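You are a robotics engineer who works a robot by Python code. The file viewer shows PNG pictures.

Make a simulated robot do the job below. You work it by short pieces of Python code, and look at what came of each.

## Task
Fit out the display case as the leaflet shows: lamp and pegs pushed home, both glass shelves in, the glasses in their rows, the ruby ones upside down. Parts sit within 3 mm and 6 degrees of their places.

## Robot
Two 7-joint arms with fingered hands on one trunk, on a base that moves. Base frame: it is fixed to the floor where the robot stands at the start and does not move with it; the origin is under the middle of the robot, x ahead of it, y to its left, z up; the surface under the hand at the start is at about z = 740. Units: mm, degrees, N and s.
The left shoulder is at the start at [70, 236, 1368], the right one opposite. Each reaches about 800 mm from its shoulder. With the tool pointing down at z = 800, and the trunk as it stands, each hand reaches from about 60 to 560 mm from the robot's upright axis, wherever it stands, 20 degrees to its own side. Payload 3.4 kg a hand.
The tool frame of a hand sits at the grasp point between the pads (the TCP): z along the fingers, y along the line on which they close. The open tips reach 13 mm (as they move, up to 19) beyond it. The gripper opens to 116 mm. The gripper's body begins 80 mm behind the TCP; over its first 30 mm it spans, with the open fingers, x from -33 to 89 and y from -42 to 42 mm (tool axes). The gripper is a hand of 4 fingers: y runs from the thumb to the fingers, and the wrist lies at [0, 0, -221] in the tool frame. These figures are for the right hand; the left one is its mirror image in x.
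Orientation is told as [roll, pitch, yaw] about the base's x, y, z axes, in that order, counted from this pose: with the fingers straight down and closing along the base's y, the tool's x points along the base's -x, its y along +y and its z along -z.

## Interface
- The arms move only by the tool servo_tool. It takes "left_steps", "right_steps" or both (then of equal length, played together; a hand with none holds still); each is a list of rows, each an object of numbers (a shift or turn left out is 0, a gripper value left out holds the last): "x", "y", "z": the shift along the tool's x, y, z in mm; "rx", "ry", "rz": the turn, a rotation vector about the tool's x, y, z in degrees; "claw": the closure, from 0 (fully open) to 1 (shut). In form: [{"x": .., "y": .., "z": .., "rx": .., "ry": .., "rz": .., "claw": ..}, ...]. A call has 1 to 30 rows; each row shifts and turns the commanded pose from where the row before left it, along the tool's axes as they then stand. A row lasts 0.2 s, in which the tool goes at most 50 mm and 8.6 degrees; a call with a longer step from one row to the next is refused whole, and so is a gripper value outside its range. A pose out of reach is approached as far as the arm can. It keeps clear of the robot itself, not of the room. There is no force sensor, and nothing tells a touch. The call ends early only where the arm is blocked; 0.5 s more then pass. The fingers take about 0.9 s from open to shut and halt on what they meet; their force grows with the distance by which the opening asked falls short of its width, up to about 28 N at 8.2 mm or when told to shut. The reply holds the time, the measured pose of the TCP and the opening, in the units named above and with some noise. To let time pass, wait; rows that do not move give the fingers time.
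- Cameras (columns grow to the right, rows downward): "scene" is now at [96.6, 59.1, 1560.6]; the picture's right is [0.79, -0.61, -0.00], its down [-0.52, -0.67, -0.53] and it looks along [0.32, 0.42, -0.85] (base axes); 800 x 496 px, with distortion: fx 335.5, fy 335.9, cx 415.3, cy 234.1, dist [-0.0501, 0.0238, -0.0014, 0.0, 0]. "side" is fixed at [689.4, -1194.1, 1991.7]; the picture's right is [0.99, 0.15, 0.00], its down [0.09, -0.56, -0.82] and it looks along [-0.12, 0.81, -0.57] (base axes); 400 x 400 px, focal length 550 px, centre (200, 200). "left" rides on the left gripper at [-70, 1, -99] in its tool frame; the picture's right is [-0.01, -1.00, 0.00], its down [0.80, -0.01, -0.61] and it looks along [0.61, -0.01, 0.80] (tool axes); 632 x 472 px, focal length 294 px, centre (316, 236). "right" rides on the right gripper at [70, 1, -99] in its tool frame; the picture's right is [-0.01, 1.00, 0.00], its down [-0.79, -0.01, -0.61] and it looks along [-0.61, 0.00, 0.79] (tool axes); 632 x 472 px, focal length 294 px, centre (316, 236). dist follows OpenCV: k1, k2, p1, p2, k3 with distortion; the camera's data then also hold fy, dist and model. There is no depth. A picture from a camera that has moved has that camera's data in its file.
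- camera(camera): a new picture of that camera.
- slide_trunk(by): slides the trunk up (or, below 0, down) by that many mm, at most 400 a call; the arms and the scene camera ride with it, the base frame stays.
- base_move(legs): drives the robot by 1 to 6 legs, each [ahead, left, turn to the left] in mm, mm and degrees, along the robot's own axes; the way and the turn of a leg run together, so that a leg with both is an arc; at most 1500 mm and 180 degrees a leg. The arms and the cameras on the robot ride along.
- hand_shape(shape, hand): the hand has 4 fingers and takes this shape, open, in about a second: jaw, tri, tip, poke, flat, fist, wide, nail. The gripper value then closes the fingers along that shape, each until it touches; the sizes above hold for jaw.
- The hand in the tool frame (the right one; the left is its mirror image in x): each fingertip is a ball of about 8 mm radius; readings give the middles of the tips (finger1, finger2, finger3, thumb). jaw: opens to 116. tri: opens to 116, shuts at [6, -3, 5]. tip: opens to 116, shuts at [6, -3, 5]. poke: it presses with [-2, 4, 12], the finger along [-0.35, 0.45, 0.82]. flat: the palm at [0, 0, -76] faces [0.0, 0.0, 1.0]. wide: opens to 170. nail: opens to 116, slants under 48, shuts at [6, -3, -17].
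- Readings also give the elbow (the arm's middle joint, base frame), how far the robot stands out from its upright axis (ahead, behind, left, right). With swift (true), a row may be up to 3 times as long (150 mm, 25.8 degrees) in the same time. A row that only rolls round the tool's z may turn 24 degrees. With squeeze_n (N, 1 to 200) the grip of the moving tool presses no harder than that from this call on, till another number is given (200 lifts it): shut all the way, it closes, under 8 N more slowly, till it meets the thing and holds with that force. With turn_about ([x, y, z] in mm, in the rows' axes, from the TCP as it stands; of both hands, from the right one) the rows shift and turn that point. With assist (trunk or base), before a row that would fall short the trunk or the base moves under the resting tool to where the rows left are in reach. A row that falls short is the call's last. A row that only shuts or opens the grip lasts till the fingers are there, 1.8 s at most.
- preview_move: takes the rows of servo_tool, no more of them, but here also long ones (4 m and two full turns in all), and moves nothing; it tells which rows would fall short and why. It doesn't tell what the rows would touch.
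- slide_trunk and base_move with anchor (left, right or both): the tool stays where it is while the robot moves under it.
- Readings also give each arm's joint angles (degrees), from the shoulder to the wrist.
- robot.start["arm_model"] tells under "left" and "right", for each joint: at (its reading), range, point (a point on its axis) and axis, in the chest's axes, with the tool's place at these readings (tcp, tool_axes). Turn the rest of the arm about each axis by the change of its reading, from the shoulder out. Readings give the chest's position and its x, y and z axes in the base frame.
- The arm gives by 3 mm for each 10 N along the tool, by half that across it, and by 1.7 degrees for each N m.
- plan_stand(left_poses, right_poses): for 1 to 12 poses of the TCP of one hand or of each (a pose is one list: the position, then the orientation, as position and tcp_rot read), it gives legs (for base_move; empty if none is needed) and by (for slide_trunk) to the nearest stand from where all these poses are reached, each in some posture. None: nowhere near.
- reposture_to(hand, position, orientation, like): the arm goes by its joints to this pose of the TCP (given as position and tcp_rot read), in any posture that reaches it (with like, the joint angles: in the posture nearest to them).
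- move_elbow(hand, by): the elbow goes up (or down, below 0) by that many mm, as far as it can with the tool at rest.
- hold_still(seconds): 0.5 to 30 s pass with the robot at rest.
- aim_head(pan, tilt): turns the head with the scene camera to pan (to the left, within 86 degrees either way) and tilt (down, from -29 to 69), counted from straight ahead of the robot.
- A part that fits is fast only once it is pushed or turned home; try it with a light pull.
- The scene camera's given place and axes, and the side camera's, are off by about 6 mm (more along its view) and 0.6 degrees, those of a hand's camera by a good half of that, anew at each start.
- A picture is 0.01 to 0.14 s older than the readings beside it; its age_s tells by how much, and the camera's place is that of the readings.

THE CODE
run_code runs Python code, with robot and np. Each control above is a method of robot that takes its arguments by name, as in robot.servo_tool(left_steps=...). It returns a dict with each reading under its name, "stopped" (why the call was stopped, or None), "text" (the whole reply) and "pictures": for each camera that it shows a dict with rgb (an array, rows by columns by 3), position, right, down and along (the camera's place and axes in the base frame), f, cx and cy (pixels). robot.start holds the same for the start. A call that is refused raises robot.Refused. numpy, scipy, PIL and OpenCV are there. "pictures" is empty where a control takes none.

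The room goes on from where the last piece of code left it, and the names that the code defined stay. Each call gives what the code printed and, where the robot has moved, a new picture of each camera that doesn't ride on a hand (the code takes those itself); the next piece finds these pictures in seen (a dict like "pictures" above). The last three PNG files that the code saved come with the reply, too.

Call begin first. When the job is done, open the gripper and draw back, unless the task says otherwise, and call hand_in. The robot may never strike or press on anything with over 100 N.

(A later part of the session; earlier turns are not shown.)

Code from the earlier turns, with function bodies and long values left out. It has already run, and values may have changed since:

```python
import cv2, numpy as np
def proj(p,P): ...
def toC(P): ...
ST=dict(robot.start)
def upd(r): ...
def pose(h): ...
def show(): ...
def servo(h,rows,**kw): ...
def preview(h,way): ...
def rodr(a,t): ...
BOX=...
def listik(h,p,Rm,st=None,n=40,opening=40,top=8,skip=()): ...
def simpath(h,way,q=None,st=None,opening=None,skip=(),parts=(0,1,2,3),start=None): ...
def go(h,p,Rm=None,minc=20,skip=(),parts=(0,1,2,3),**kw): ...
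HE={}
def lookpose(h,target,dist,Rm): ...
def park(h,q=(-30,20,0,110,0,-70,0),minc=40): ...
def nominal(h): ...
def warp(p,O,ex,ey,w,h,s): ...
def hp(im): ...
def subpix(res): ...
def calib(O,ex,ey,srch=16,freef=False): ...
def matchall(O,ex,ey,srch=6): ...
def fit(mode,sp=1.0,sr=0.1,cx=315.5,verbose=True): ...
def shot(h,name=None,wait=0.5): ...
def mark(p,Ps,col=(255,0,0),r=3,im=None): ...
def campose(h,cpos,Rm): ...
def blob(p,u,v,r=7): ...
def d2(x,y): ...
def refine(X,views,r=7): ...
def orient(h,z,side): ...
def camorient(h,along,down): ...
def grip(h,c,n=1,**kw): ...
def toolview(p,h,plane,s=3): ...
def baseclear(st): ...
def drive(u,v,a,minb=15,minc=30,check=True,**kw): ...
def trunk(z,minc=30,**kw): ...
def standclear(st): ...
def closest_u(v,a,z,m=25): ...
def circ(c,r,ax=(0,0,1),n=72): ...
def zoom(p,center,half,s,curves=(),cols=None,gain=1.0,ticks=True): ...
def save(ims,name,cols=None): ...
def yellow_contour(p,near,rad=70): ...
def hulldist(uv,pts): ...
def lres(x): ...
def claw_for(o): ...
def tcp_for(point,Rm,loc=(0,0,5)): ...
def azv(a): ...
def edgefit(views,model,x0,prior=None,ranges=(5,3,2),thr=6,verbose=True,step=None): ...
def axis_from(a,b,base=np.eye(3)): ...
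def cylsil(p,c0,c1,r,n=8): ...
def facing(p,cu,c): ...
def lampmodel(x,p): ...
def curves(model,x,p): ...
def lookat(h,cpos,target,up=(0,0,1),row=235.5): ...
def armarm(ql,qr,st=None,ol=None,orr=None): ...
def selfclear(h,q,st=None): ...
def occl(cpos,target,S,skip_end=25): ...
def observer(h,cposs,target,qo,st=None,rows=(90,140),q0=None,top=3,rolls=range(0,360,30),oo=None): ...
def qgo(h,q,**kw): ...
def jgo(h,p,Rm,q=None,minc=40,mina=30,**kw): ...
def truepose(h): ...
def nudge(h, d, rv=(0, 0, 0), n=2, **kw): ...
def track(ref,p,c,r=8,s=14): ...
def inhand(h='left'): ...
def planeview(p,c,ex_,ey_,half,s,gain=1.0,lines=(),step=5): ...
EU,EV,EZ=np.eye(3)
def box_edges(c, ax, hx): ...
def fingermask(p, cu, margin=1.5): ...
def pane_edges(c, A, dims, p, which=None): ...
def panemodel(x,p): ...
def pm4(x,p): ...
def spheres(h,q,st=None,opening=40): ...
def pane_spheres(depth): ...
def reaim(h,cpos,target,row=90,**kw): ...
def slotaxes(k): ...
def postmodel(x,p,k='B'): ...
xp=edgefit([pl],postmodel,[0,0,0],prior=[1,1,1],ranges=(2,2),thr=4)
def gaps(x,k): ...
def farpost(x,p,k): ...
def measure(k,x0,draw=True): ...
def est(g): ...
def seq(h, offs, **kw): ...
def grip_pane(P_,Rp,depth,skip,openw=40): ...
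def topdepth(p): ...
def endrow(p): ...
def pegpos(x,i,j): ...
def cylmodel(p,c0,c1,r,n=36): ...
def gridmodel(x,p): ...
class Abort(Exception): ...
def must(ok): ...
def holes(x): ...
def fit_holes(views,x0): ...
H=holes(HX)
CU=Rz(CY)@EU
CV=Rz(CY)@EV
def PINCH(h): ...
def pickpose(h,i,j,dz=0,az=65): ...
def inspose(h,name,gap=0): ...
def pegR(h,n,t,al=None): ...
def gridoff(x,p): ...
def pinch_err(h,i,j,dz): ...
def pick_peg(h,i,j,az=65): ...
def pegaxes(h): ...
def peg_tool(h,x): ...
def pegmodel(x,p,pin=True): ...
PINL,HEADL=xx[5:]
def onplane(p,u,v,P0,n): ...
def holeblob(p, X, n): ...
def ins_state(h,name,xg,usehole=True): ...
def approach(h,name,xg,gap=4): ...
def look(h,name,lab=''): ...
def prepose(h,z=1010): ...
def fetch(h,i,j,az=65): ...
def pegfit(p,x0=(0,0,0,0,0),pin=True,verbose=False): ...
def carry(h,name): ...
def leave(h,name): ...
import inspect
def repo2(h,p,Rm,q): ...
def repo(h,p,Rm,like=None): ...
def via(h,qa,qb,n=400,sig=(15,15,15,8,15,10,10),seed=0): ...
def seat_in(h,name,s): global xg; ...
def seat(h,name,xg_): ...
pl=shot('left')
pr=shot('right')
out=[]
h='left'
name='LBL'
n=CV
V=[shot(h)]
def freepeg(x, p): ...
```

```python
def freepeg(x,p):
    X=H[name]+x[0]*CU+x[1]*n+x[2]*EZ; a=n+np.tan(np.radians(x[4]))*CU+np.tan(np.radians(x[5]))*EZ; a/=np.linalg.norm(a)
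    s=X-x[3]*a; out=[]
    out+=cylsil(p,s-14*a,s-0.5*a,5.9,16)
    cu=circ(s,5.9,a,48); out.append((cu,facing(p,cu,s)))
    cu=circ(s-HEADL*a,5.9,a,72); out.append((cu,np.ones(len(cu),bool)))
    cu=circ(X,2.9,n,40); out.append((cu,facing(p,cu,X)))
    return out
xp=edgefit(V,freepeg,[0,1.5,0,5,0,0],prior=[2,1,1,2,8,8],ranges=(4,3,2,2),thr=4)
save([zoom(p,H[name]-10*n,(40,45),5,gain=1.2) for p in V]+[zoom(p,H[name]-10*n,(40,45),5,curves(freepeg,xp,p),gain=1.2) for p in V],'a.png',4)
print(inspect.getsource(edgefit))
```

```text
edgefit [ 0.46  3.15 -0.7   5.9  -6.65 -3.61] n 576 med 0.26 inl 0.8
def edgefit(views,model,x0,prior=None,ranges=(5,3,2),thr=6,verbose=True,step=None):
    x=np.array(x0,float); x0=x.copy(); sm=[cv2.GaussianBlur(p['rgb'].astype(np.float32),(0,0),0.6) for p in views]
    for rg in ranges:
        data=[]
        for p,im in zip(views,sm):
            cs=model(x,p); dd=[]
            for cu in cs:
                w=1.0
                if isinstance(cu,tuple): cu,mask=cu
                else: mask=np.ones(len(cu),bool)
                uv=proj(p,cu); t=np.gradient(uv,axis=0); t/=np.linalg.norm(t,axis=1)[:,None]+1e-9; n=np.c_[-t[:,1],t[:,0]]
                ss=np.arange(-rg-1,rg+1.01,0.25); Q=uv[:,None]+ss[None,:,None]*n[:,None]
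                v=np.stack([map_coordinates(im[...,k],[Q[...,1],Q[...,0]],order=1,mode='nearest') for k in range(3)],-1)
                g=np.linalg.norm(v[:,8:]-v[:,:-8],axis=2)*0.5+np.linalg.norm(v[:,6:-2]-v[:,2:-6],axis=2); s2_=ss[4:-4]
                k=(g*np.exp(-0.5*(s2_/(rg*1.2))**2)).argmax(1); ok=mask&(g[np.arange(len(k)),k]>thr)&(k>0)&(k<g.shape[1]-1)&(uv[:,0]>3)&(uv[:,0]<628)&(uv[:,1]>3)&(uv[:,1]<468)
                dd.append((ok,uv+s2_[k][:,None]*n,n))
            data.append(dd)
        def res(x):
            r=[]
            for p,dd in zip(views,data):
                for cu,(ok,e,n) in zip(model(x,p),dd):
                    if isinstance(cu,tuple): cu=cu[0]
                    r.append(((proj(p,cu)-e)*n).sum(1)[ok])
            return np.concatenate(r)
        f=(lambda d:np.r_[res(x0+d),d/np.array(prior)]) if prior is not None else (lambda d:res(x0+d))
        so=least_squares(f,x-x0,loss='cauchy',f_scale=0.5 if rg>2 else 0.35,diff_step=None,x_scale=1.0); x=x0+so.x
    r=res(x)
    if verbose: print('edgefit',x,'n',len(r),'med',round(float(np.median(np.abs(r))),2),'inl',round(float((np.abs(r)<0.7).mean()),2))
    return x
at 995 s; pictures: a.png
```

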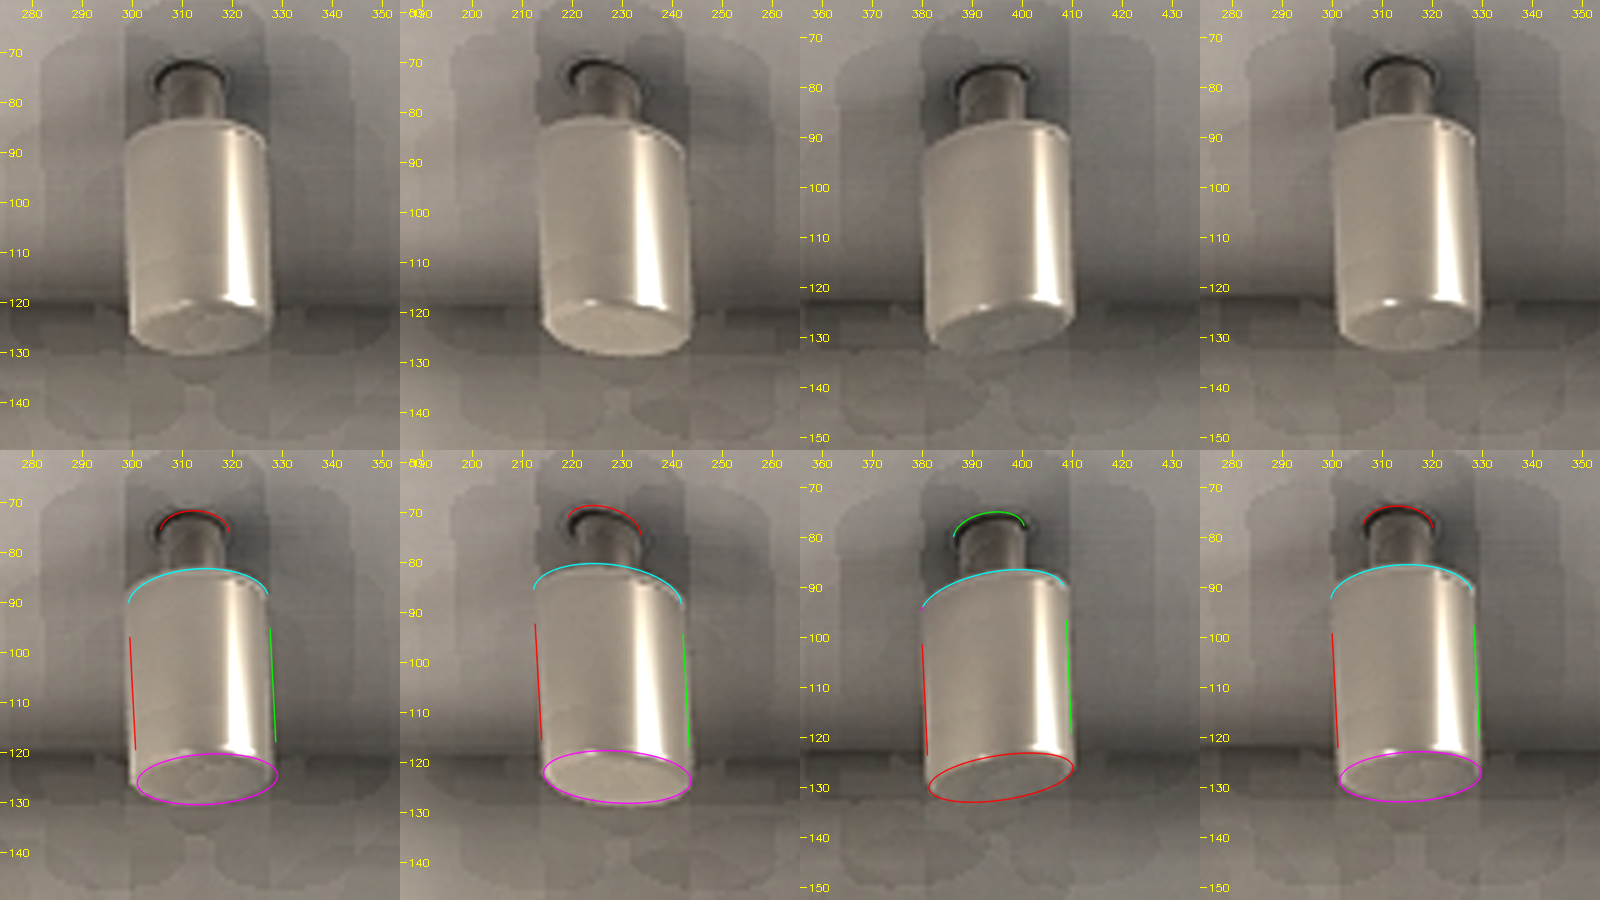

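```python
H0={k:v.copy() for k,v in H.items()}
dH=0.46*CU+2.9*CV-0.5*EZ
for k in H:
    if k[0]=='L': H[k]=H0[k]+dH
xp2=np.array([0,0.25,-0.2,xp[3],xp[4],xp[5]])
def peg_now(p,x0):
    x=edgefit([p],freepeg,x0,prior=[.2,.7,.7,.5,1.5,1.5],ranges=(3,2),thr=4,verbose=False)
    X=H[name]+x[0]*CU+x[1]*n+x[2]*EZ; a=n+np.tan(np.radians(x[4]))*CU+np.tan(np.radians(x[5]))*EZ; a/=np.linalg.norm(a)
    c=X-(x[3]+10.0)*a; e=c-(p['tcp']+p['R']@PINCH(h)); return np.array([e@CU,e[2],e@n]),x
ims=[]
for k in range(5):
    p=shot(h); e,x=peg_now(p,xp2); print(e,x)
    if k>1 and abs(e[0])<0.6 and abs(e[1])<0.8 and abs(e[2])<0.8: break
    nudge(h,(e[0]*CU+e[1]*EZ)*(0.8 if k>1 else 1)+(e[2]-(12 if k==0 else 0))*n,n=3)
ims.append(zoom(p,(310,160),(45,45),5,curves(freepeg,x,p),gain=1.2))
save(ims,'a.png')
```

```text
[ 7.65  1.11 28.64] [-0.03  0.37 -0.14  5.89 -6.8  -3.51]
[ 0.81 -0.73 12.44] [-0.69  0.11 -0.53  5.87 -6.05 -3.53]
[ 0.08 -0.11  1.18] [-0.02  0.45  0.34  5.93 -6.11 -2.08]
[-0.03 -0.11 -0.11] [-0.01  0.38 -0.04  5.9  -6.13 -2.42]
at 1001 s; pictures: scene, side, a.png
```

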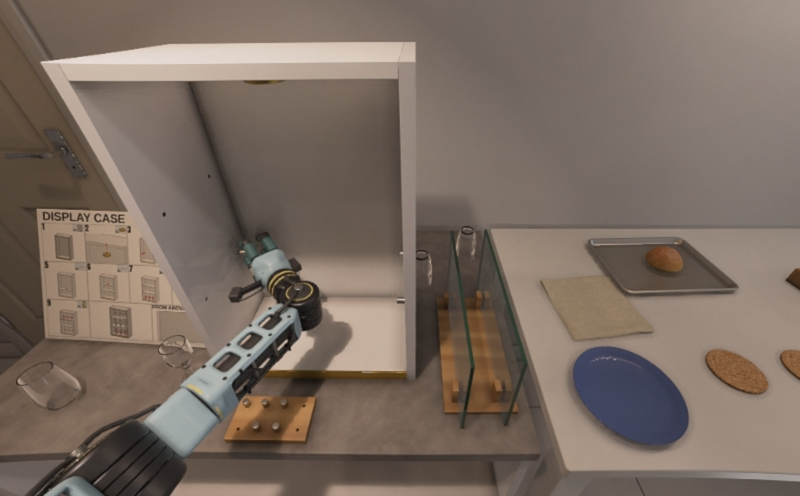

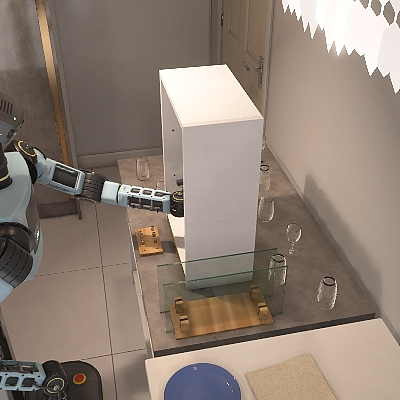

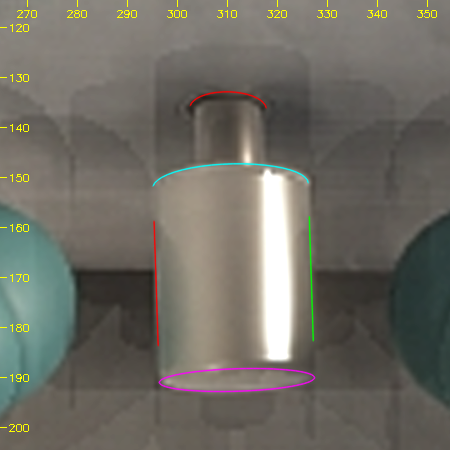

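```python
ims=[]
def st_(lab):
    p=shot(h); e,x=peg_now(p,st_.x); st_.x=x; pc=p['tcp']+p['R']@PINCH(h)-H[name]
    print(lab,'pinch t,z,n',np.array([pc@CU,pc[2],pc@n]),'peg',x,ST[h+'_opening']); ims.append(zoom(p,(310,160),(35,45),5,gain=1.2)); return p,x
st_.x=xp2
servo(h,[{'claw':claw_for(15)}]); grip(h,1,squeeze_n=26); st_('grip')
nudge(h,-1.5*CU-0.6*EZ,n=2); st_('straight')
nudge(h,3*n,n=2); st_('+3')
nudge(h,3*n,n=2); st_('+6')
save(ims,'a.png',4)
```

```text
grip pinch t,z,n [  2.87   0.4  -15.62] peg [  0.02  -0.97  -0.25   5.13 -14.26  -2.83] 13.8
straight pinch t,z,n [  0.98   0.02 -14.92] peg [  0.03   0.17   1.05   6.97 -14.14   0.33] 13.8
+3 pinch t,z,n [  1.47  -0.35 -13.77] peg [  0.05   0.55   0.8    6.7  -14.14   0.12] 13.8
+6 pinch t,z,n [  1.28  -0.14 -12.8 ] peg [  0.07   0.48   1.05   5.54 -13.98   0.01] 13.8
at 1008 s; pictures: scene, side, a.png
```

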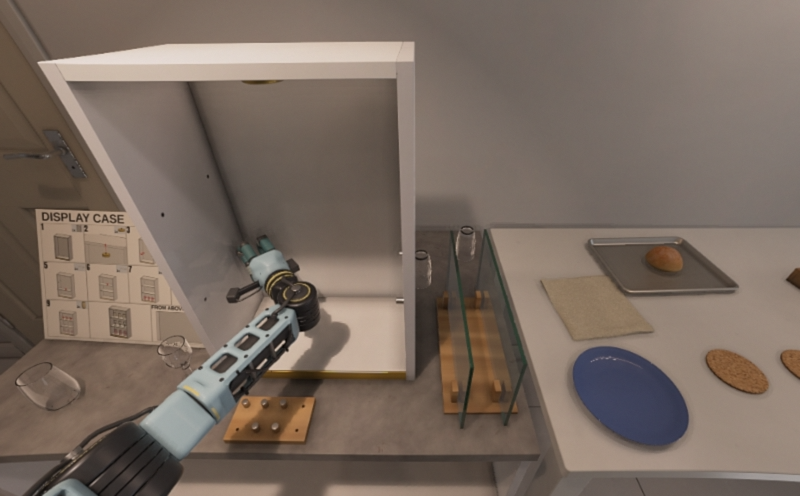

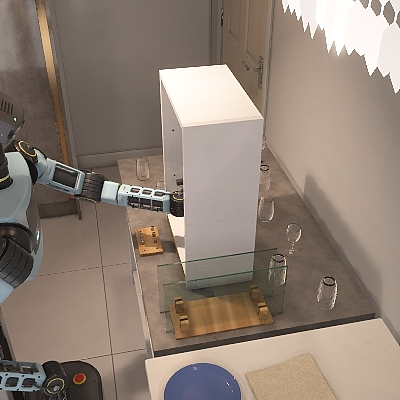

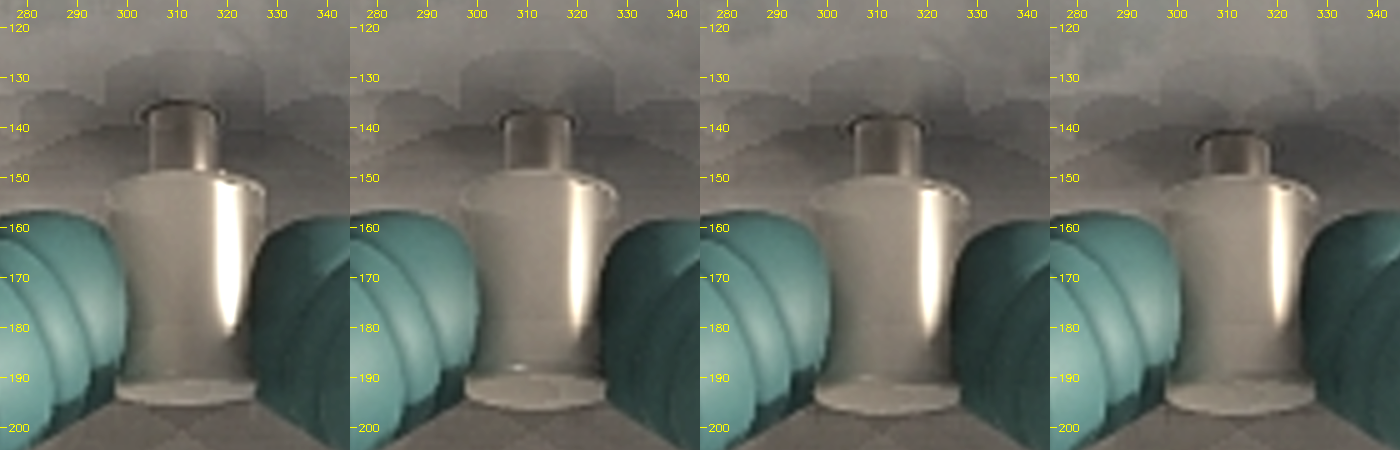

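```python
ims=[]
def pin_(lab):
    p=shot(h); pc=p['tcp']+p['R']@PINCH(h)-H[name]
    print(lab,'pinch t,z,n',np.array([pc@CU,pc[2],pc@n]),ST[h+'_opening']); ims.append(zoom(p,(310,160),(35,45),5,gain=1.2)); return pc@n
tot=6
for k in range(3):
    nudge(h,2*n,n=2); tot+=2
    if pin_('+%d'%tot)>-10.3: break
save(ims,'a.png',4)
```

```text
+8 pinch t,z,n [  1.98   0.24 -12.56] 13.8
+10 pinch t,z,n [ 1.43  0.69 -9.76] 13.8
at 1012 s; pictures: scene, side, a.png
```

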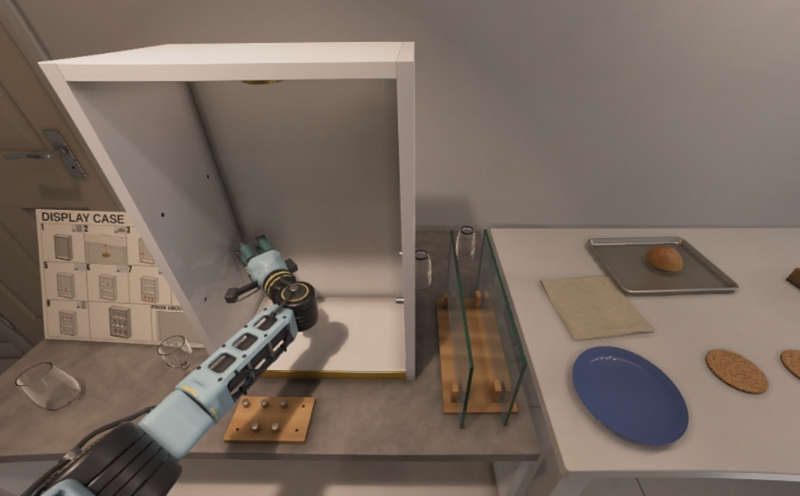

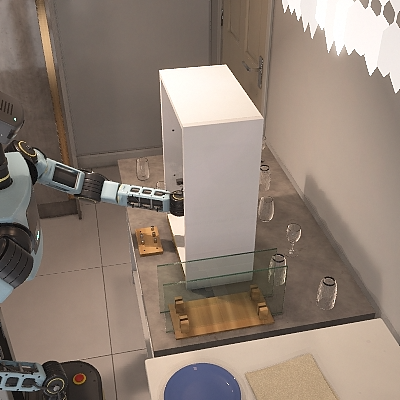

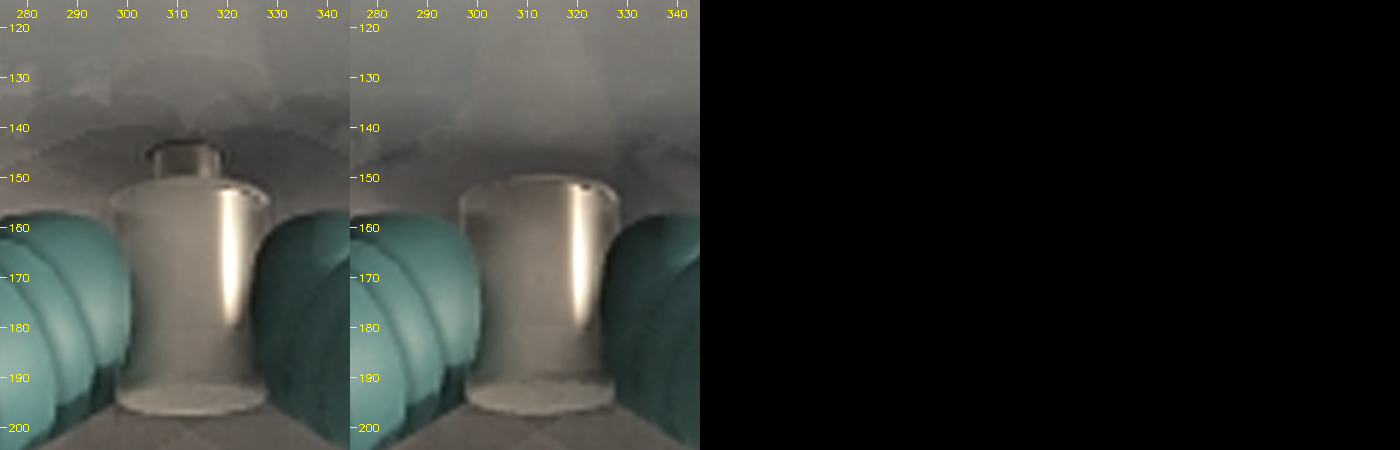

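```python
ims=[]
nudge(h,2*n,n=2); pin_('+12'); nudge(h,1.5*n,n=2); pin_('+13.5')
nudge(h,-5.5*n,n=3); pin_('ease'); grip(h,1,n=2,squeeze_n=3); nudge(h,-4.5*n,n=3); pin_('pull')
grip(h,claw_for(24),squeeze_n=200); nudge(h,-30*n-3*CU,n=4); p=shot(h)
x=edgefit([p],freepeg,[0,0,0,0,0,0],prior=[.3,1,1,.01,1,1],ranges=(4,2),thr=4)
ims.append(zoom(p,H[name]-7*n,(35,45),5,gain=1.2)); ims.append(zoom(p,H[name]-7*n,(35,45),5,curves(freepeg,x,p),gain=1.2))
save(ims,'a.png',6)
BOX['peg'+name]=(tuple(np.minimum(H[name],H[name]-14.7*n)-[6,0,6]),tuple(np.maximum(H[name],H[name]-14.7*n)+[6,0,6]))
```

```text
+12 pinch t,z,n [ 1.31  0.57 -9.55] 13.3
+13.5 pinch t,z,n [ 1.31  0.67 -9.2 ] 13.2
ease pinch t,z,n [ 1.57  0.65 -9.61] 13.2
pull pinch t,z,n [  0.67  -0.57 -10.97] 11.1
edgefit [-0.02 -1.07 -0.18 -0.   -2.29  0.23] n 135 med 0.2 inl 0.83
at 1023 s; pictures: scene, side
```

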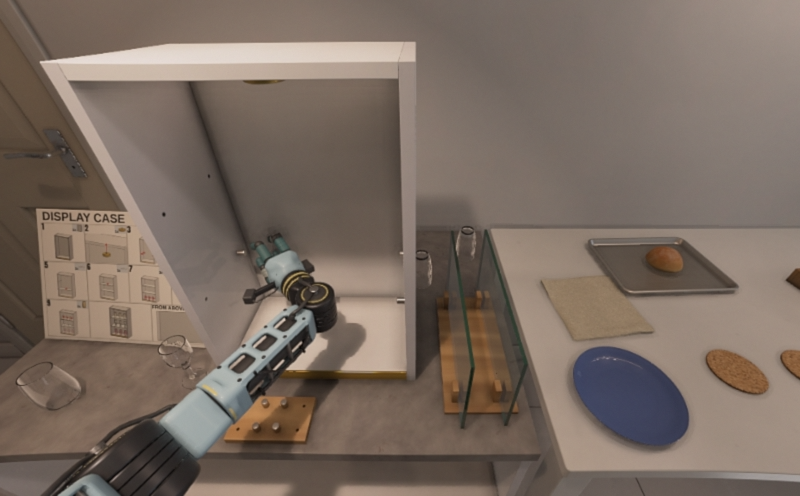

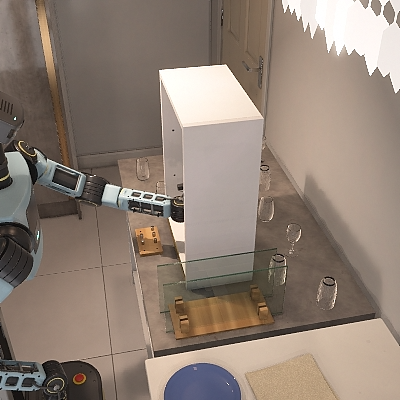

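```python
save(ims,'b.png',3)
```

```text
at 1023 s; pictures: b.png
```

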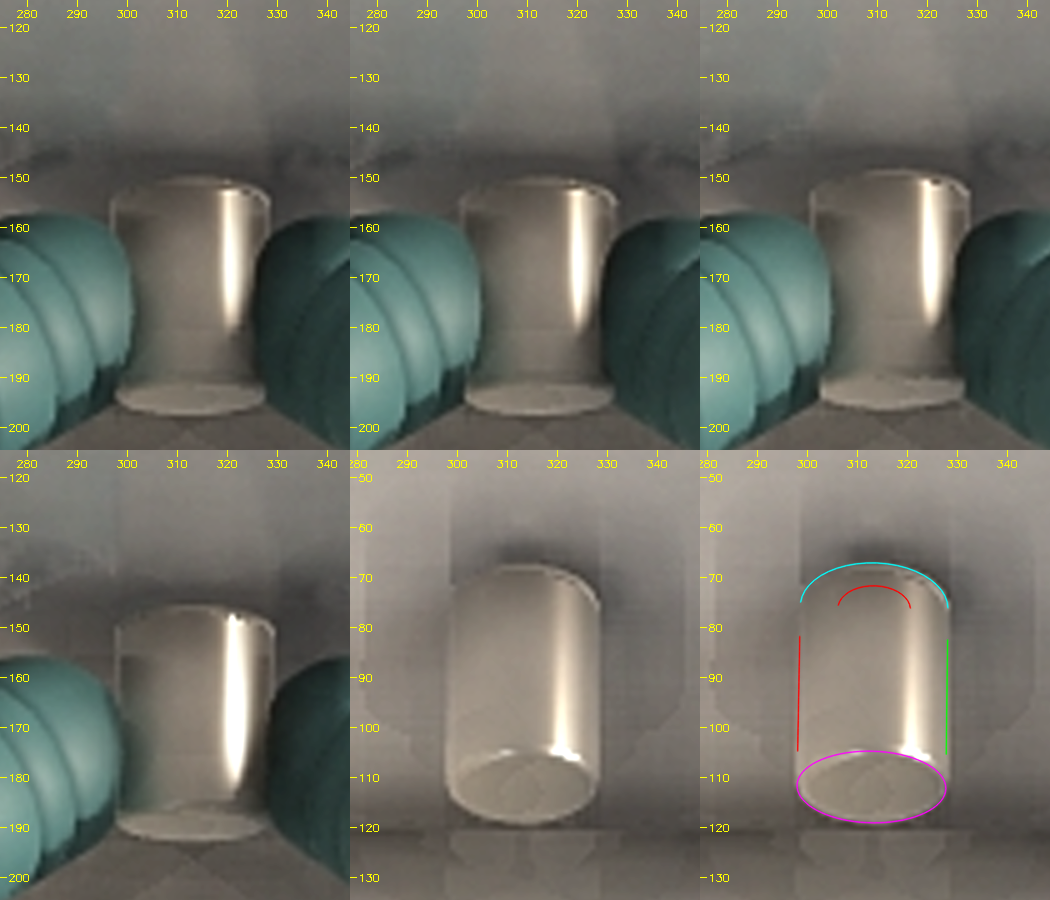

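```python
V2=[p]
nudge(h,(0,0,35),n=4); V2.append(shot(h))
nudge(h,(0,0,-70),n=6); V2.append(shot(h))
nudge(h,(0,0,35),n=4); V2.append(shot(h))
def flushpeg(x,p): return freepeg(np.r_[x[:3],0,x[3:]],p)[:-1]
x=edgefit(V2,flushpeg,[0,0,0,0,0],prior=[2,2,2,3,3],ranges=(4,2,2),thr=4)
x1=edgefit(V,freepeg,[0,0,0,5.9,-6,-3],prior=[2,2,2,2,8,8],ranges=(4,2,2),thr=4)
for q in V2: edgefit([q],flushpeg,x,prior=[.1,2,2,.3,.3],ranges=(3,2),thr=4)
for q in V: edgefit([q],freepeg,x1,prior=[.1,2,2,.1,.3,.3],ranges=(3,2),thr=4)
save([zoom(p,H[name]-7*n,(35,45),5,gain=1.2) for p in V2],'a.png',4)
```

```text
edgefit [-0.91 -1.53 -0.37 -4.51 -1.26] n 441 med 0.35 inl 0.74
edgefit [ 0.04  0.29 -0.21  5.92 -6.52 -3.63] n 575 med 0.26 inl 0.81
edgefit [-0.91 -1.46 -0.32 -4.5  -1.26] n 124 med 0.24 inl 0.86
edgefit [-0.9  -2.13  1.19 -2.04  0.02] n 124 med 0.17 inl 0.9
edgefit [-0.9  -2.13 -0.35 -4.47 -1.32] n 123 med 0.27 inl 0.84
edgefit [-0.91 -1.49 -0.4  -4.52 -1.25] n 122 med 0.24 inl 0.9
edgefit [ 0.03  0.37 -0.63  5.93 -6.52 -3.62] n 144 med 0.22 inl 0.89
edgefit [ 0.04  0.02  0.    5.92 -5.41 -3.57] n 142 med 0.23 inl 0.91
edgefit [ 0.03  0.27 -0.16  5.93 -6.53 -3.64] n 146 med 0.24 inl 0.93
edgefit [ 0.04  0.39 -0.15  5.92 -6.54 -3.62] n 144 med 0.23 inl 0.85
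at 1029 s; pictures: scene, side, a.png
```

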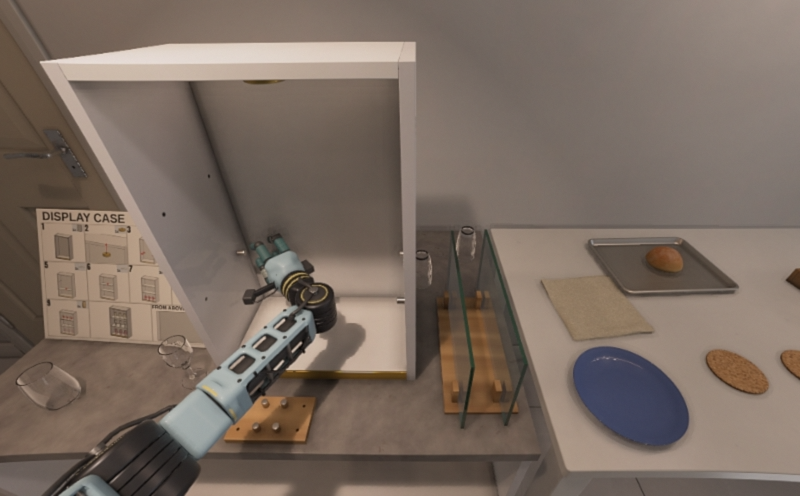

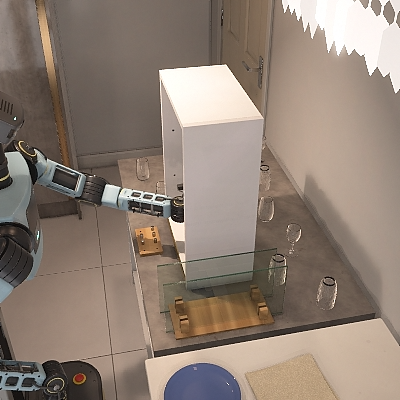

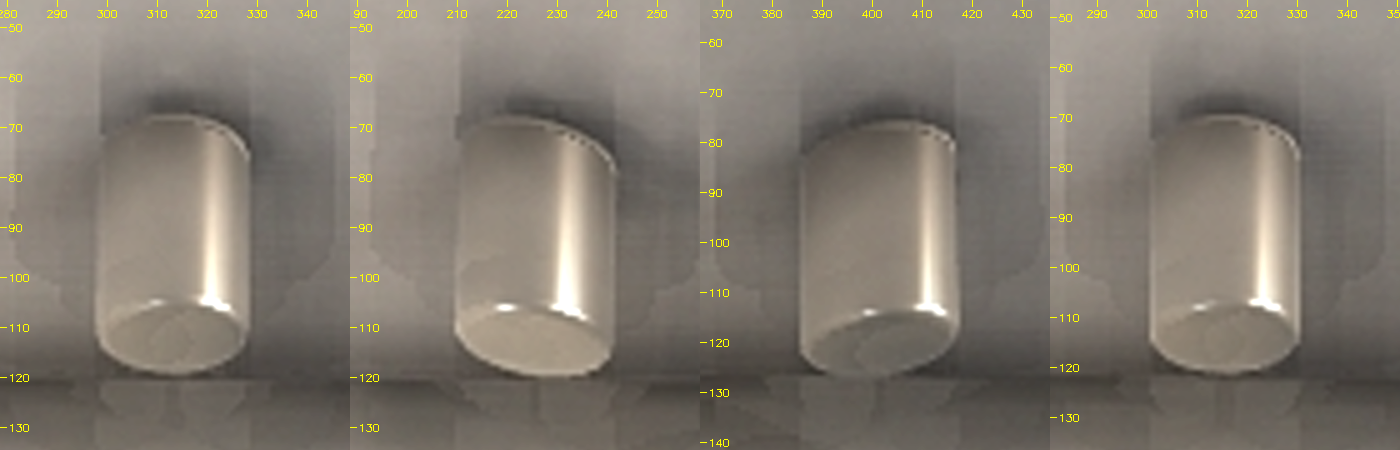

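```python
from scipy.ndimage import gaussian_filter1d as gf1
def prof(p,c0,c1,r0,r1):
    g=p['rgb'][r0:r1,c0:c1].astype(float).mean(axis=(1,2)); return g
for lab,VV in(('hole',V),('flush',V2)):
    for p in (VV[0],VV[3]):
        c=proj(p,H[name]); cc=int(round(c[0]))
        corner=proj(p,H[name]+40*CU)
        g=prof(p,cc+45,cc+75,105,135); d=np.diff(g); k=d.argmax()
        g2=prof(p,cc-2,cc+3,58,80)
        print(lab,'H px',c,'corner pred',corner[1],'edge',105+k+0.5+0.5*(d[k+1]-d[k-1])/(2*d[k]-d[k+1]-d[k-1]),np.round(g[10:22]))
        print('   ',np.round(g2).astype(int))
p=V2[0]; print(proj(p,H[name]-2.9*CU),proj(p,H[name]-6*CU),proj(p,H[name]-6*CU-n))
```

```text
hole H px [312.92  76.75] corner pred 122.71644685623421 edge 123.38602941176471 [75. 71. 70. 68. 65. 63. 57. 52. 55. 60. 62. 63.]
    [127 125 117 116 116 115 112 111 109 108 106 106 101  92  50  44  70  70  66  65  68  71]
hole H px [313.52  78.81] corner pred 124.64652400974775 edge 125.17293233082707 [80. 76. 74. 70. 67. 65. 62. 60. 54. 53. 56. 60.]
    [126 124 123 122 114 113 112 110 110 108 106 106 104 102  98  90  47  39  64  66  63  61]
flush H px [313.8   73.97] corner pred 122.38294349969364 edge 123.56018518518519 [76. 73. 71. 68. 65. 64. 58. 52. 54. 59. 62. 63.]
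    [117 115 108 103  95  84  75  70  65  70  98  79  84  86  89  92  96  99 101 105 108 111]
flush H px [316.31  75.82] corner pred 123.81212019063206 edge 124.89545454545454 [78. 75. 73. 69. 66. 64. 61. 59. 53. 53. 56. 59.]
    [115 113 111 109 103  99  93  84  73  68  62  57  95  76  80  82  86  88  91  95  98 101]
[313.82  69.16] [313.85  63.74] [313.82  66.2 ]
at 1029 s; pictures: none, as the robot has not moved
```

```python
def grazepose(h,name,back=215,off=2,dz=0,al=80):
    n=CV if name[0]=='L' else -CV; Rm=pegR(h,n,CU,al); cp=H[name]-back*CU-off*n+dz*EZ
    return campose(h,cp,Rm),Rm
pp,Rm=grazepose(h,'LBL'); print(pp)
pm,Rp=prepose(h); pa=pose(h)[0]-20*CU-30*CV
print(simpath(h,[(pa,pose(h)[1]),(pp-[0,50,0],Rm),(pp,Rm)]))
must(go(h,pa,minc=2,quiet=True)); must(go(h,pp-[0,50,0],Rm,minc=15)); must(go(h,pp,Rm,minc=10,mm=15))
p=shot(h); print(p['position'])
save([p['rgb'],zoom(p,H['LBL']-7*CV,(25,20),12,gain=1.3)],'a.png',2)
```

```text
[504.82 225.47 937.36]
(True, (21.9, 'case_l', 3), array([ 15.04,  57.27, -40.57, 108.36, -45.11, -47.77, -78.38]), 34.41222454101093)
left at [503.66 176.65 938.6 ] err [ 1.16 -1.18 -1.24] [ 0.08  0.12 -0.07] open 25.5
left at [506.05 224.97 936.  ] err [-1.23  0.5   1.36] [ 0.18  0.13 -0.07] open 25.5
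[396.95 276.73 936.45]
at 1035 s; pictures: scene, side, a.png
```

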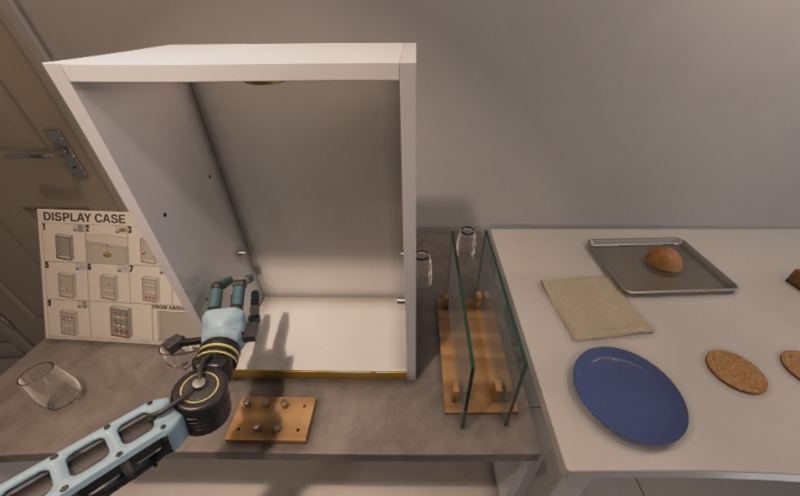

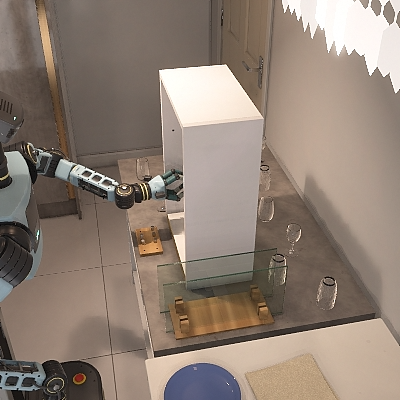

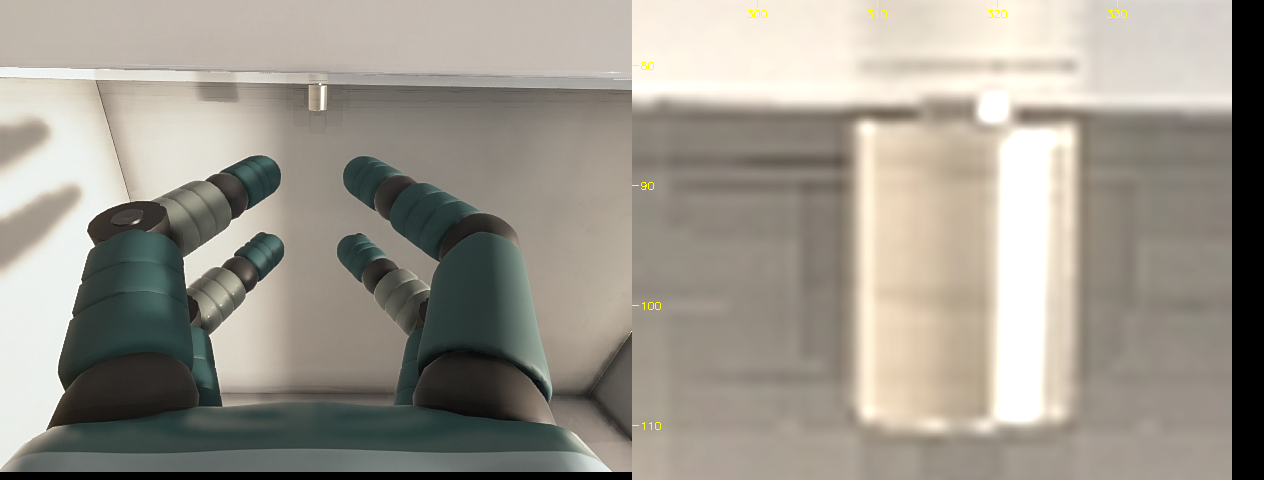

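```python
GRZ={'LBL':p}
pp2,Rm2=grazepose('left','RBL',back=225,off=3,dz=30); print(pp2)
listik(h,pp2,Rm2,opening=25)
Rm0=pose(h)[1]
way=[(np.array([400,150,960.]),Rm0),(np.array([400,100,960.]),rodr(Rm0[:,2],np.radians(90))@Rm0),(pp2+[-100,60,0],Rm2),(pp2,Rm2)]
print(simpath(h,way))
print(preview(h,way))
```

```text
[495.84 -32.47 968.71]
  [ 29  33 -57 111 -41 -49  79] m 33 elb [103. 254. 947.] (13.8, 'pegRFL', 3) (133.2, 'case_r', 1)
  [ 65  40 -97 111 -33 -66 105] m 33 elb [ 179.  280. 1055.] (13.8, 'pegRFL', 3) (133.2, 'case_r', 1)
  [  79   37 -113  111  -28  -71  115] m 33 elb [ 201.  270. 1098.] (13.9, 'pegRFL', 3) (133.2, 'case_r', 1)
  [  5   8 -28 111 -36 -30  42] m 31 elb [ 24. 150. 883.] (13.8, 'pegRFL', 3) (133.2, 'case_r', 1)
  [  11   17  -36  111  140   36 -123] m 24 elb [ 48. 192. 896.] (13.7, 'pegRFL', 3) (133.2, 'case_r', 1)
  [ 34  35 -62 111 140  52 -96] m 24 elb [116. 263. 962.] (13.9, 'pegRFL', 3) (133.1, 'case_r', 1)
  [  1  -1 -22 111 -29 -25  27] m 22 elb [  7. 113. 880.] (13.8, 'pegRFL', 3) (133.2, 'case_r', 1)
  [  97   27 -133  111  -19  -78  131] m 14 elb [ 227.  231. 1166.] (13.8, 'pegRFL', 3) (133.2, 'case_r', 1)
(np.False_, (9.3, 'paneA', 3), array([ 130.15,  -21.31, -146.  ,  118.83,   14.13,  -80.08, -171.  ]), 1.0)
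left hand would fall short: row 3, 4 (row 3: joint 3, 7 at its end (1 is at the shoulder); short by 44.0 mm and 56.0 degrees; another posture of the arm reaches the last pose; with assist the robot looks for a place from which the rows are in reach)
left fingertips at the last pose, as now bent (base frame): [[482.0, 128.0, 987.0], [475.0, 166.0, 988.0], [475.0, 166.0, 948.0], [482.0, 129.0, 948.0]]
at 1035 s; pictures: scene, side
```

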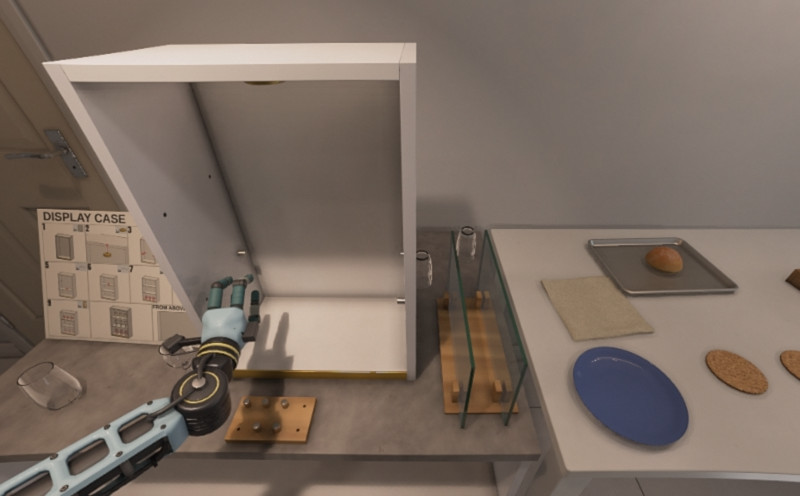

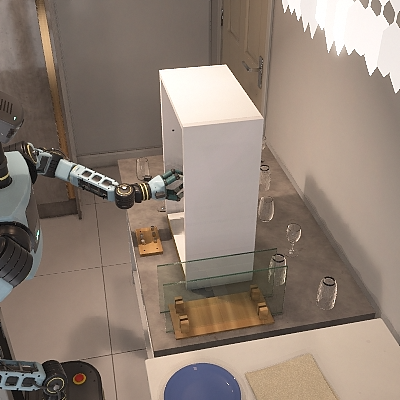

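```python
Ra=pegR('left',CV,CU,90); pc=np.array([470,95,1000.])
way=[(pc,Ra),(pc,rodr(Ra[:,2],np.radians(-90))@Ra),(pc,rodr(Ra[:,2],np.radians(-179))@Ra),(pp2+[0,40,0],Rm2)]
print(simpath(h,way)); t=preview(h,way); print(t)
must(t.startswith('every row'))
for w in way: must(go(h,*w,minc=25,quiet=True))
must(go(h,pp2,Rm2,minc=10,mm=15))
p=shot(h); print(p['position']); GRZ['RBL']=p
save([p['rgb'],zoom(p,H['RBL']+7*CV,(25,20),12,gain=1.3),zoom(p,H['RFL']+7*CV,(50,40),6,gain=1.3)],'a.png',3)
```

```text
(True, (39.6, 'case_l', 2), array([ -1.04,   0.36, -15.35, 113.59, -13.51, -23.16,  12.63]), 18.562870427471054)
every row is in reach
left fingertips at the last pose, as now bent (base frame): [[468.0, 166.0, 987.0], [460.0, 203.0, 988.0], [460.0, 203.0, 948.0], [468.0, 166.0, 948.0]]
left at [498.28   8.4  971.1 ] err [-2.44 -0.87 -2.39] [-0.16  0.23 -0.37] open 25.5
left at [493.31 -33.49 967.7 ] err [2.53 1.01 1.01] [0.21 0.06 0.13] open 25.5
[385.07 -84.6  966.64]
at 1050 s; pictures: scene, side, a.png
```

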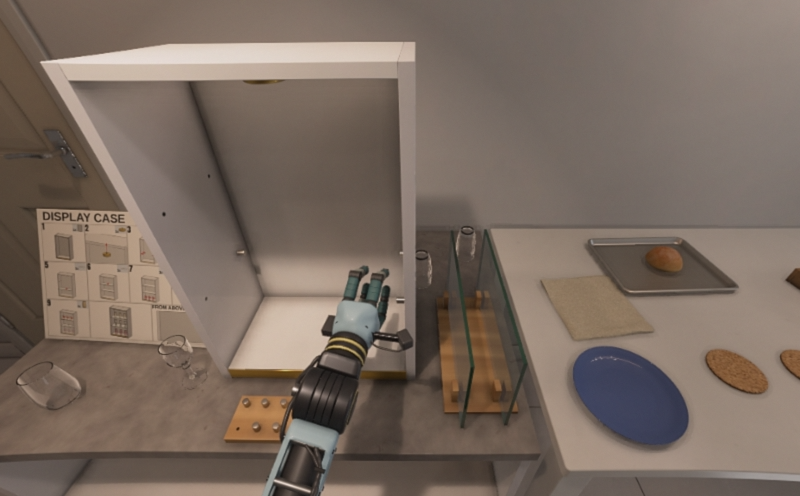

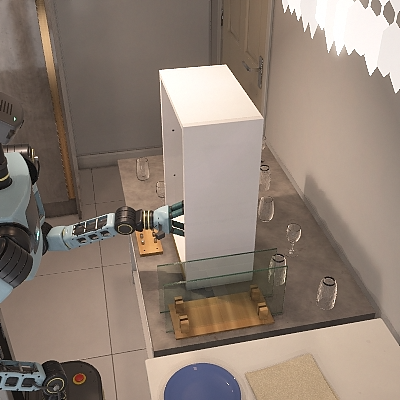

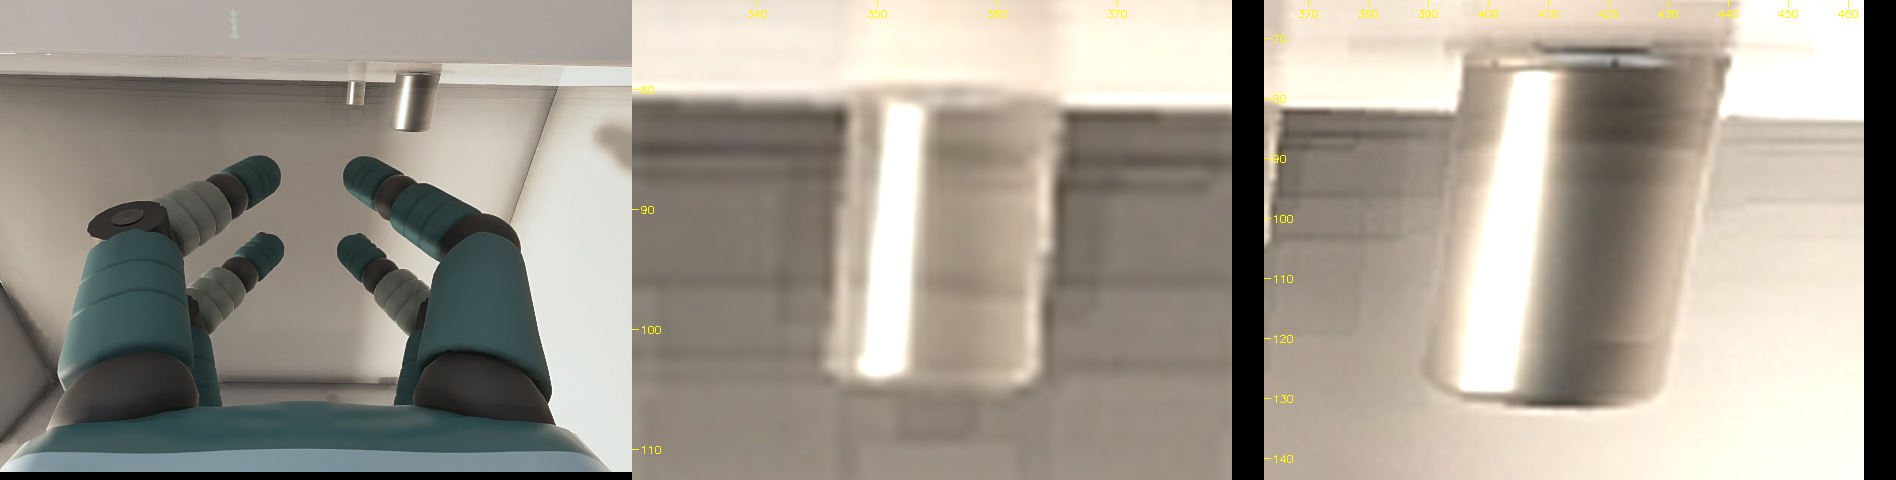

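```python
way=[(pp2+[0,40,0],Rm2),(pc,rodr(Ra[:,2],np.radians(-179))@Ra),(pc,rodr(Ra[:,2],np.radians(-90))@Ra),(pc,Ra)]
for w in way: must(go(h,*w,minc=10,quiet=True))
grip(h,1,squeeze_n=200)
pp,Rm=inspose(h,'LBL',55); must(go(h,pp-20*CU,Rm,minc=10))
pp,Rm=inspose(h,'LBL',13.9+6); must(go(h,pp-2*CU,Rm,minc=2,mm=15)); show()
ims=[]; name='LBL'; n=CV
for k in range(4):
    p=shot(h); pcn=p['tcp']+p['R']@PINCH(h)-H[name]; e=np.array([0.2-pcn@CU,-0.2-pcn[2],-28-pcn@n]); print(e)
    if np.abs(e).max()<0.7: break
    nudge(h,0.85*(e[0]*CU+e[1]*EZ+e[2]*n),n=2)
save([zoom(p,(312,150),(45,50),6,gain=1.2)],'a.png')
```

```text
left at [498.73   9.3  967.4 ] err [-2.89 -1.77  1.31] [0.21 0.06 0.23] open 25.5
left at [467.71  93.18 999.1 ] err [2.29 1.82 0.9 ] [ 0.   -0.1   0.13] open 25.5
left at [602.69 197.17 937.6 ] err [-1.54 -0.14  0.19] [-0.01 -0.42 -0.17] open 0.0
left at [619.1  232.01 936.8 ] err [-0.15  0.22  0.99] [-0.21  0.22  0.03] open 0.0
left C [619.1  232.01 936.8 ] x [ 0.69 -0.73  0.  ] y [ 0.  0. -1.] z [0.73 0.69 0.01] open 0.0 jaw q [44.3, 18.4, -46.1, 60.5, -50.1, -69.3, -86.5] elbow [176.58 192.47 973.5 ]
right C [  19.09 -454.3   585.  ] x [-0.29  0.94 -0.19] y [ 0.96  0.27 -0.11] z [-0.06 -0.22 -0.97] open 25.0 jaw q [-54.9, 20.1, 0.3, 114.9, 0.4, -64.9, -0.5] elbow [-212.91 -437.86  979.9 ]
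base [ -95.56 -110.37    0.4 ] chest z 1150.3 out [741.0, 263.0, 379.0, 391.0] t 1066.5
[2.1  1.62 1.15]
[-0.52  1.   -0.64]
[ 0.3  -0.85 -0.41]
[ 1.11 -1.62  0.24]
at 1071 s; pictures: scene, side, a.png
```

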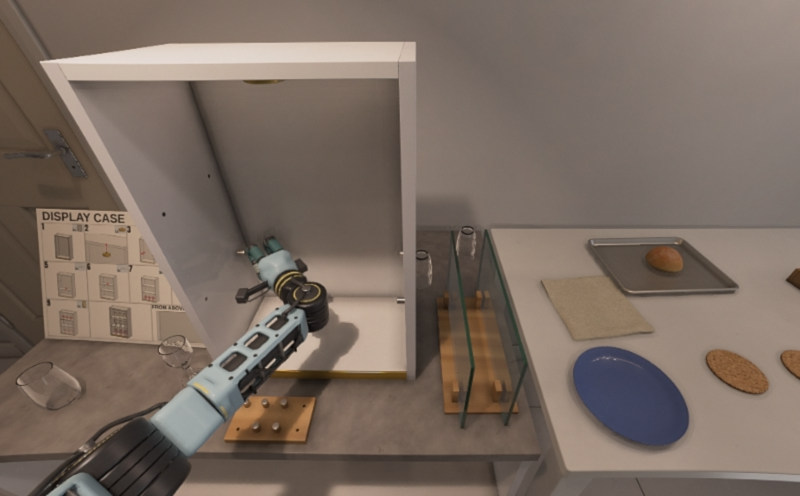

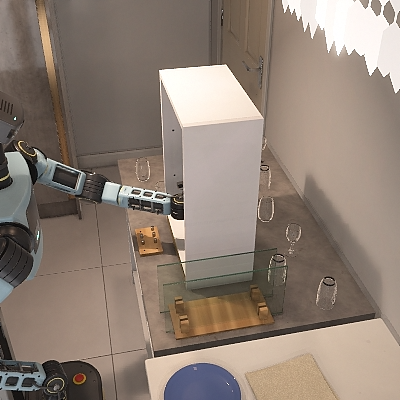

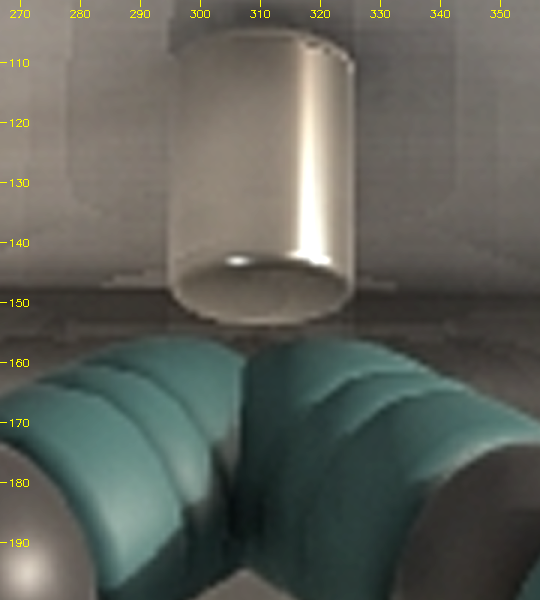

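```python
def pegimg(p):
    x=edgefit([p],flushpeg,[0,-1,0,-3,0],prior=[.1,2,2,.3,.3],ranges=(4,2),thr=4,verbose=False); c=H[name]+x[1]*n+x[2]*EZ; return x,proj(p,c-15*n)
ims=[]
for k in range(3):
    p=shot(h); x,uv=pegimg(p); print(x,uv)
    if abs(uv[0]-308)<1.8: break
    nudge(h,(0,0,(uv[0]-308)/2.6*0.9),n=2)
pin_('start')
nudge(h,4*n,n=2); pin_('touch')
dd=n+0.3*CU; tot=0
for d in(3,2,2):
    nudge(h,d*dd,n=2); tot+=d; pin_('over %d'%tot)
nudge(h,-tot*dd,n=3); nudge(h,-4*n,n=2); pin_('back'); p=shot(h); print(pegimg(p))
save(ims,'a.png',3)
```

```text
[-0.02 -1.36  0.31 -2.94  0.01] [311.74 146.18]
[-0.02 -0.47  0.75 -2.42 -0.01] [310.74 145.77]
[-0.02 -0.35  0.16 -2.98 -1.16] [306.97 145.07]
start pinch t,z,n [ -0.19   2.05 -28.37] 0.0
touch pinch t,z,n [ -0.14   1.48 -25.1 ] 0.0
over 3 pinch t,z,n [  0.8    2.48 -23.84] 0.0
over 5 pinch t,z,n [  2.07   1.43 -22.99] 0.0
over 7 pinch t,z,n [  2.59   1.46 -22.74] 0.0
back pinch t,z,n [  0.79   2.13 -28.34] 0.0
(array([-0.  ,  0.13, -0.09, -1.45,  1.61]), array([306.41, 143.  ]))
at 1084 s; pictures: scene, side, a.png
```

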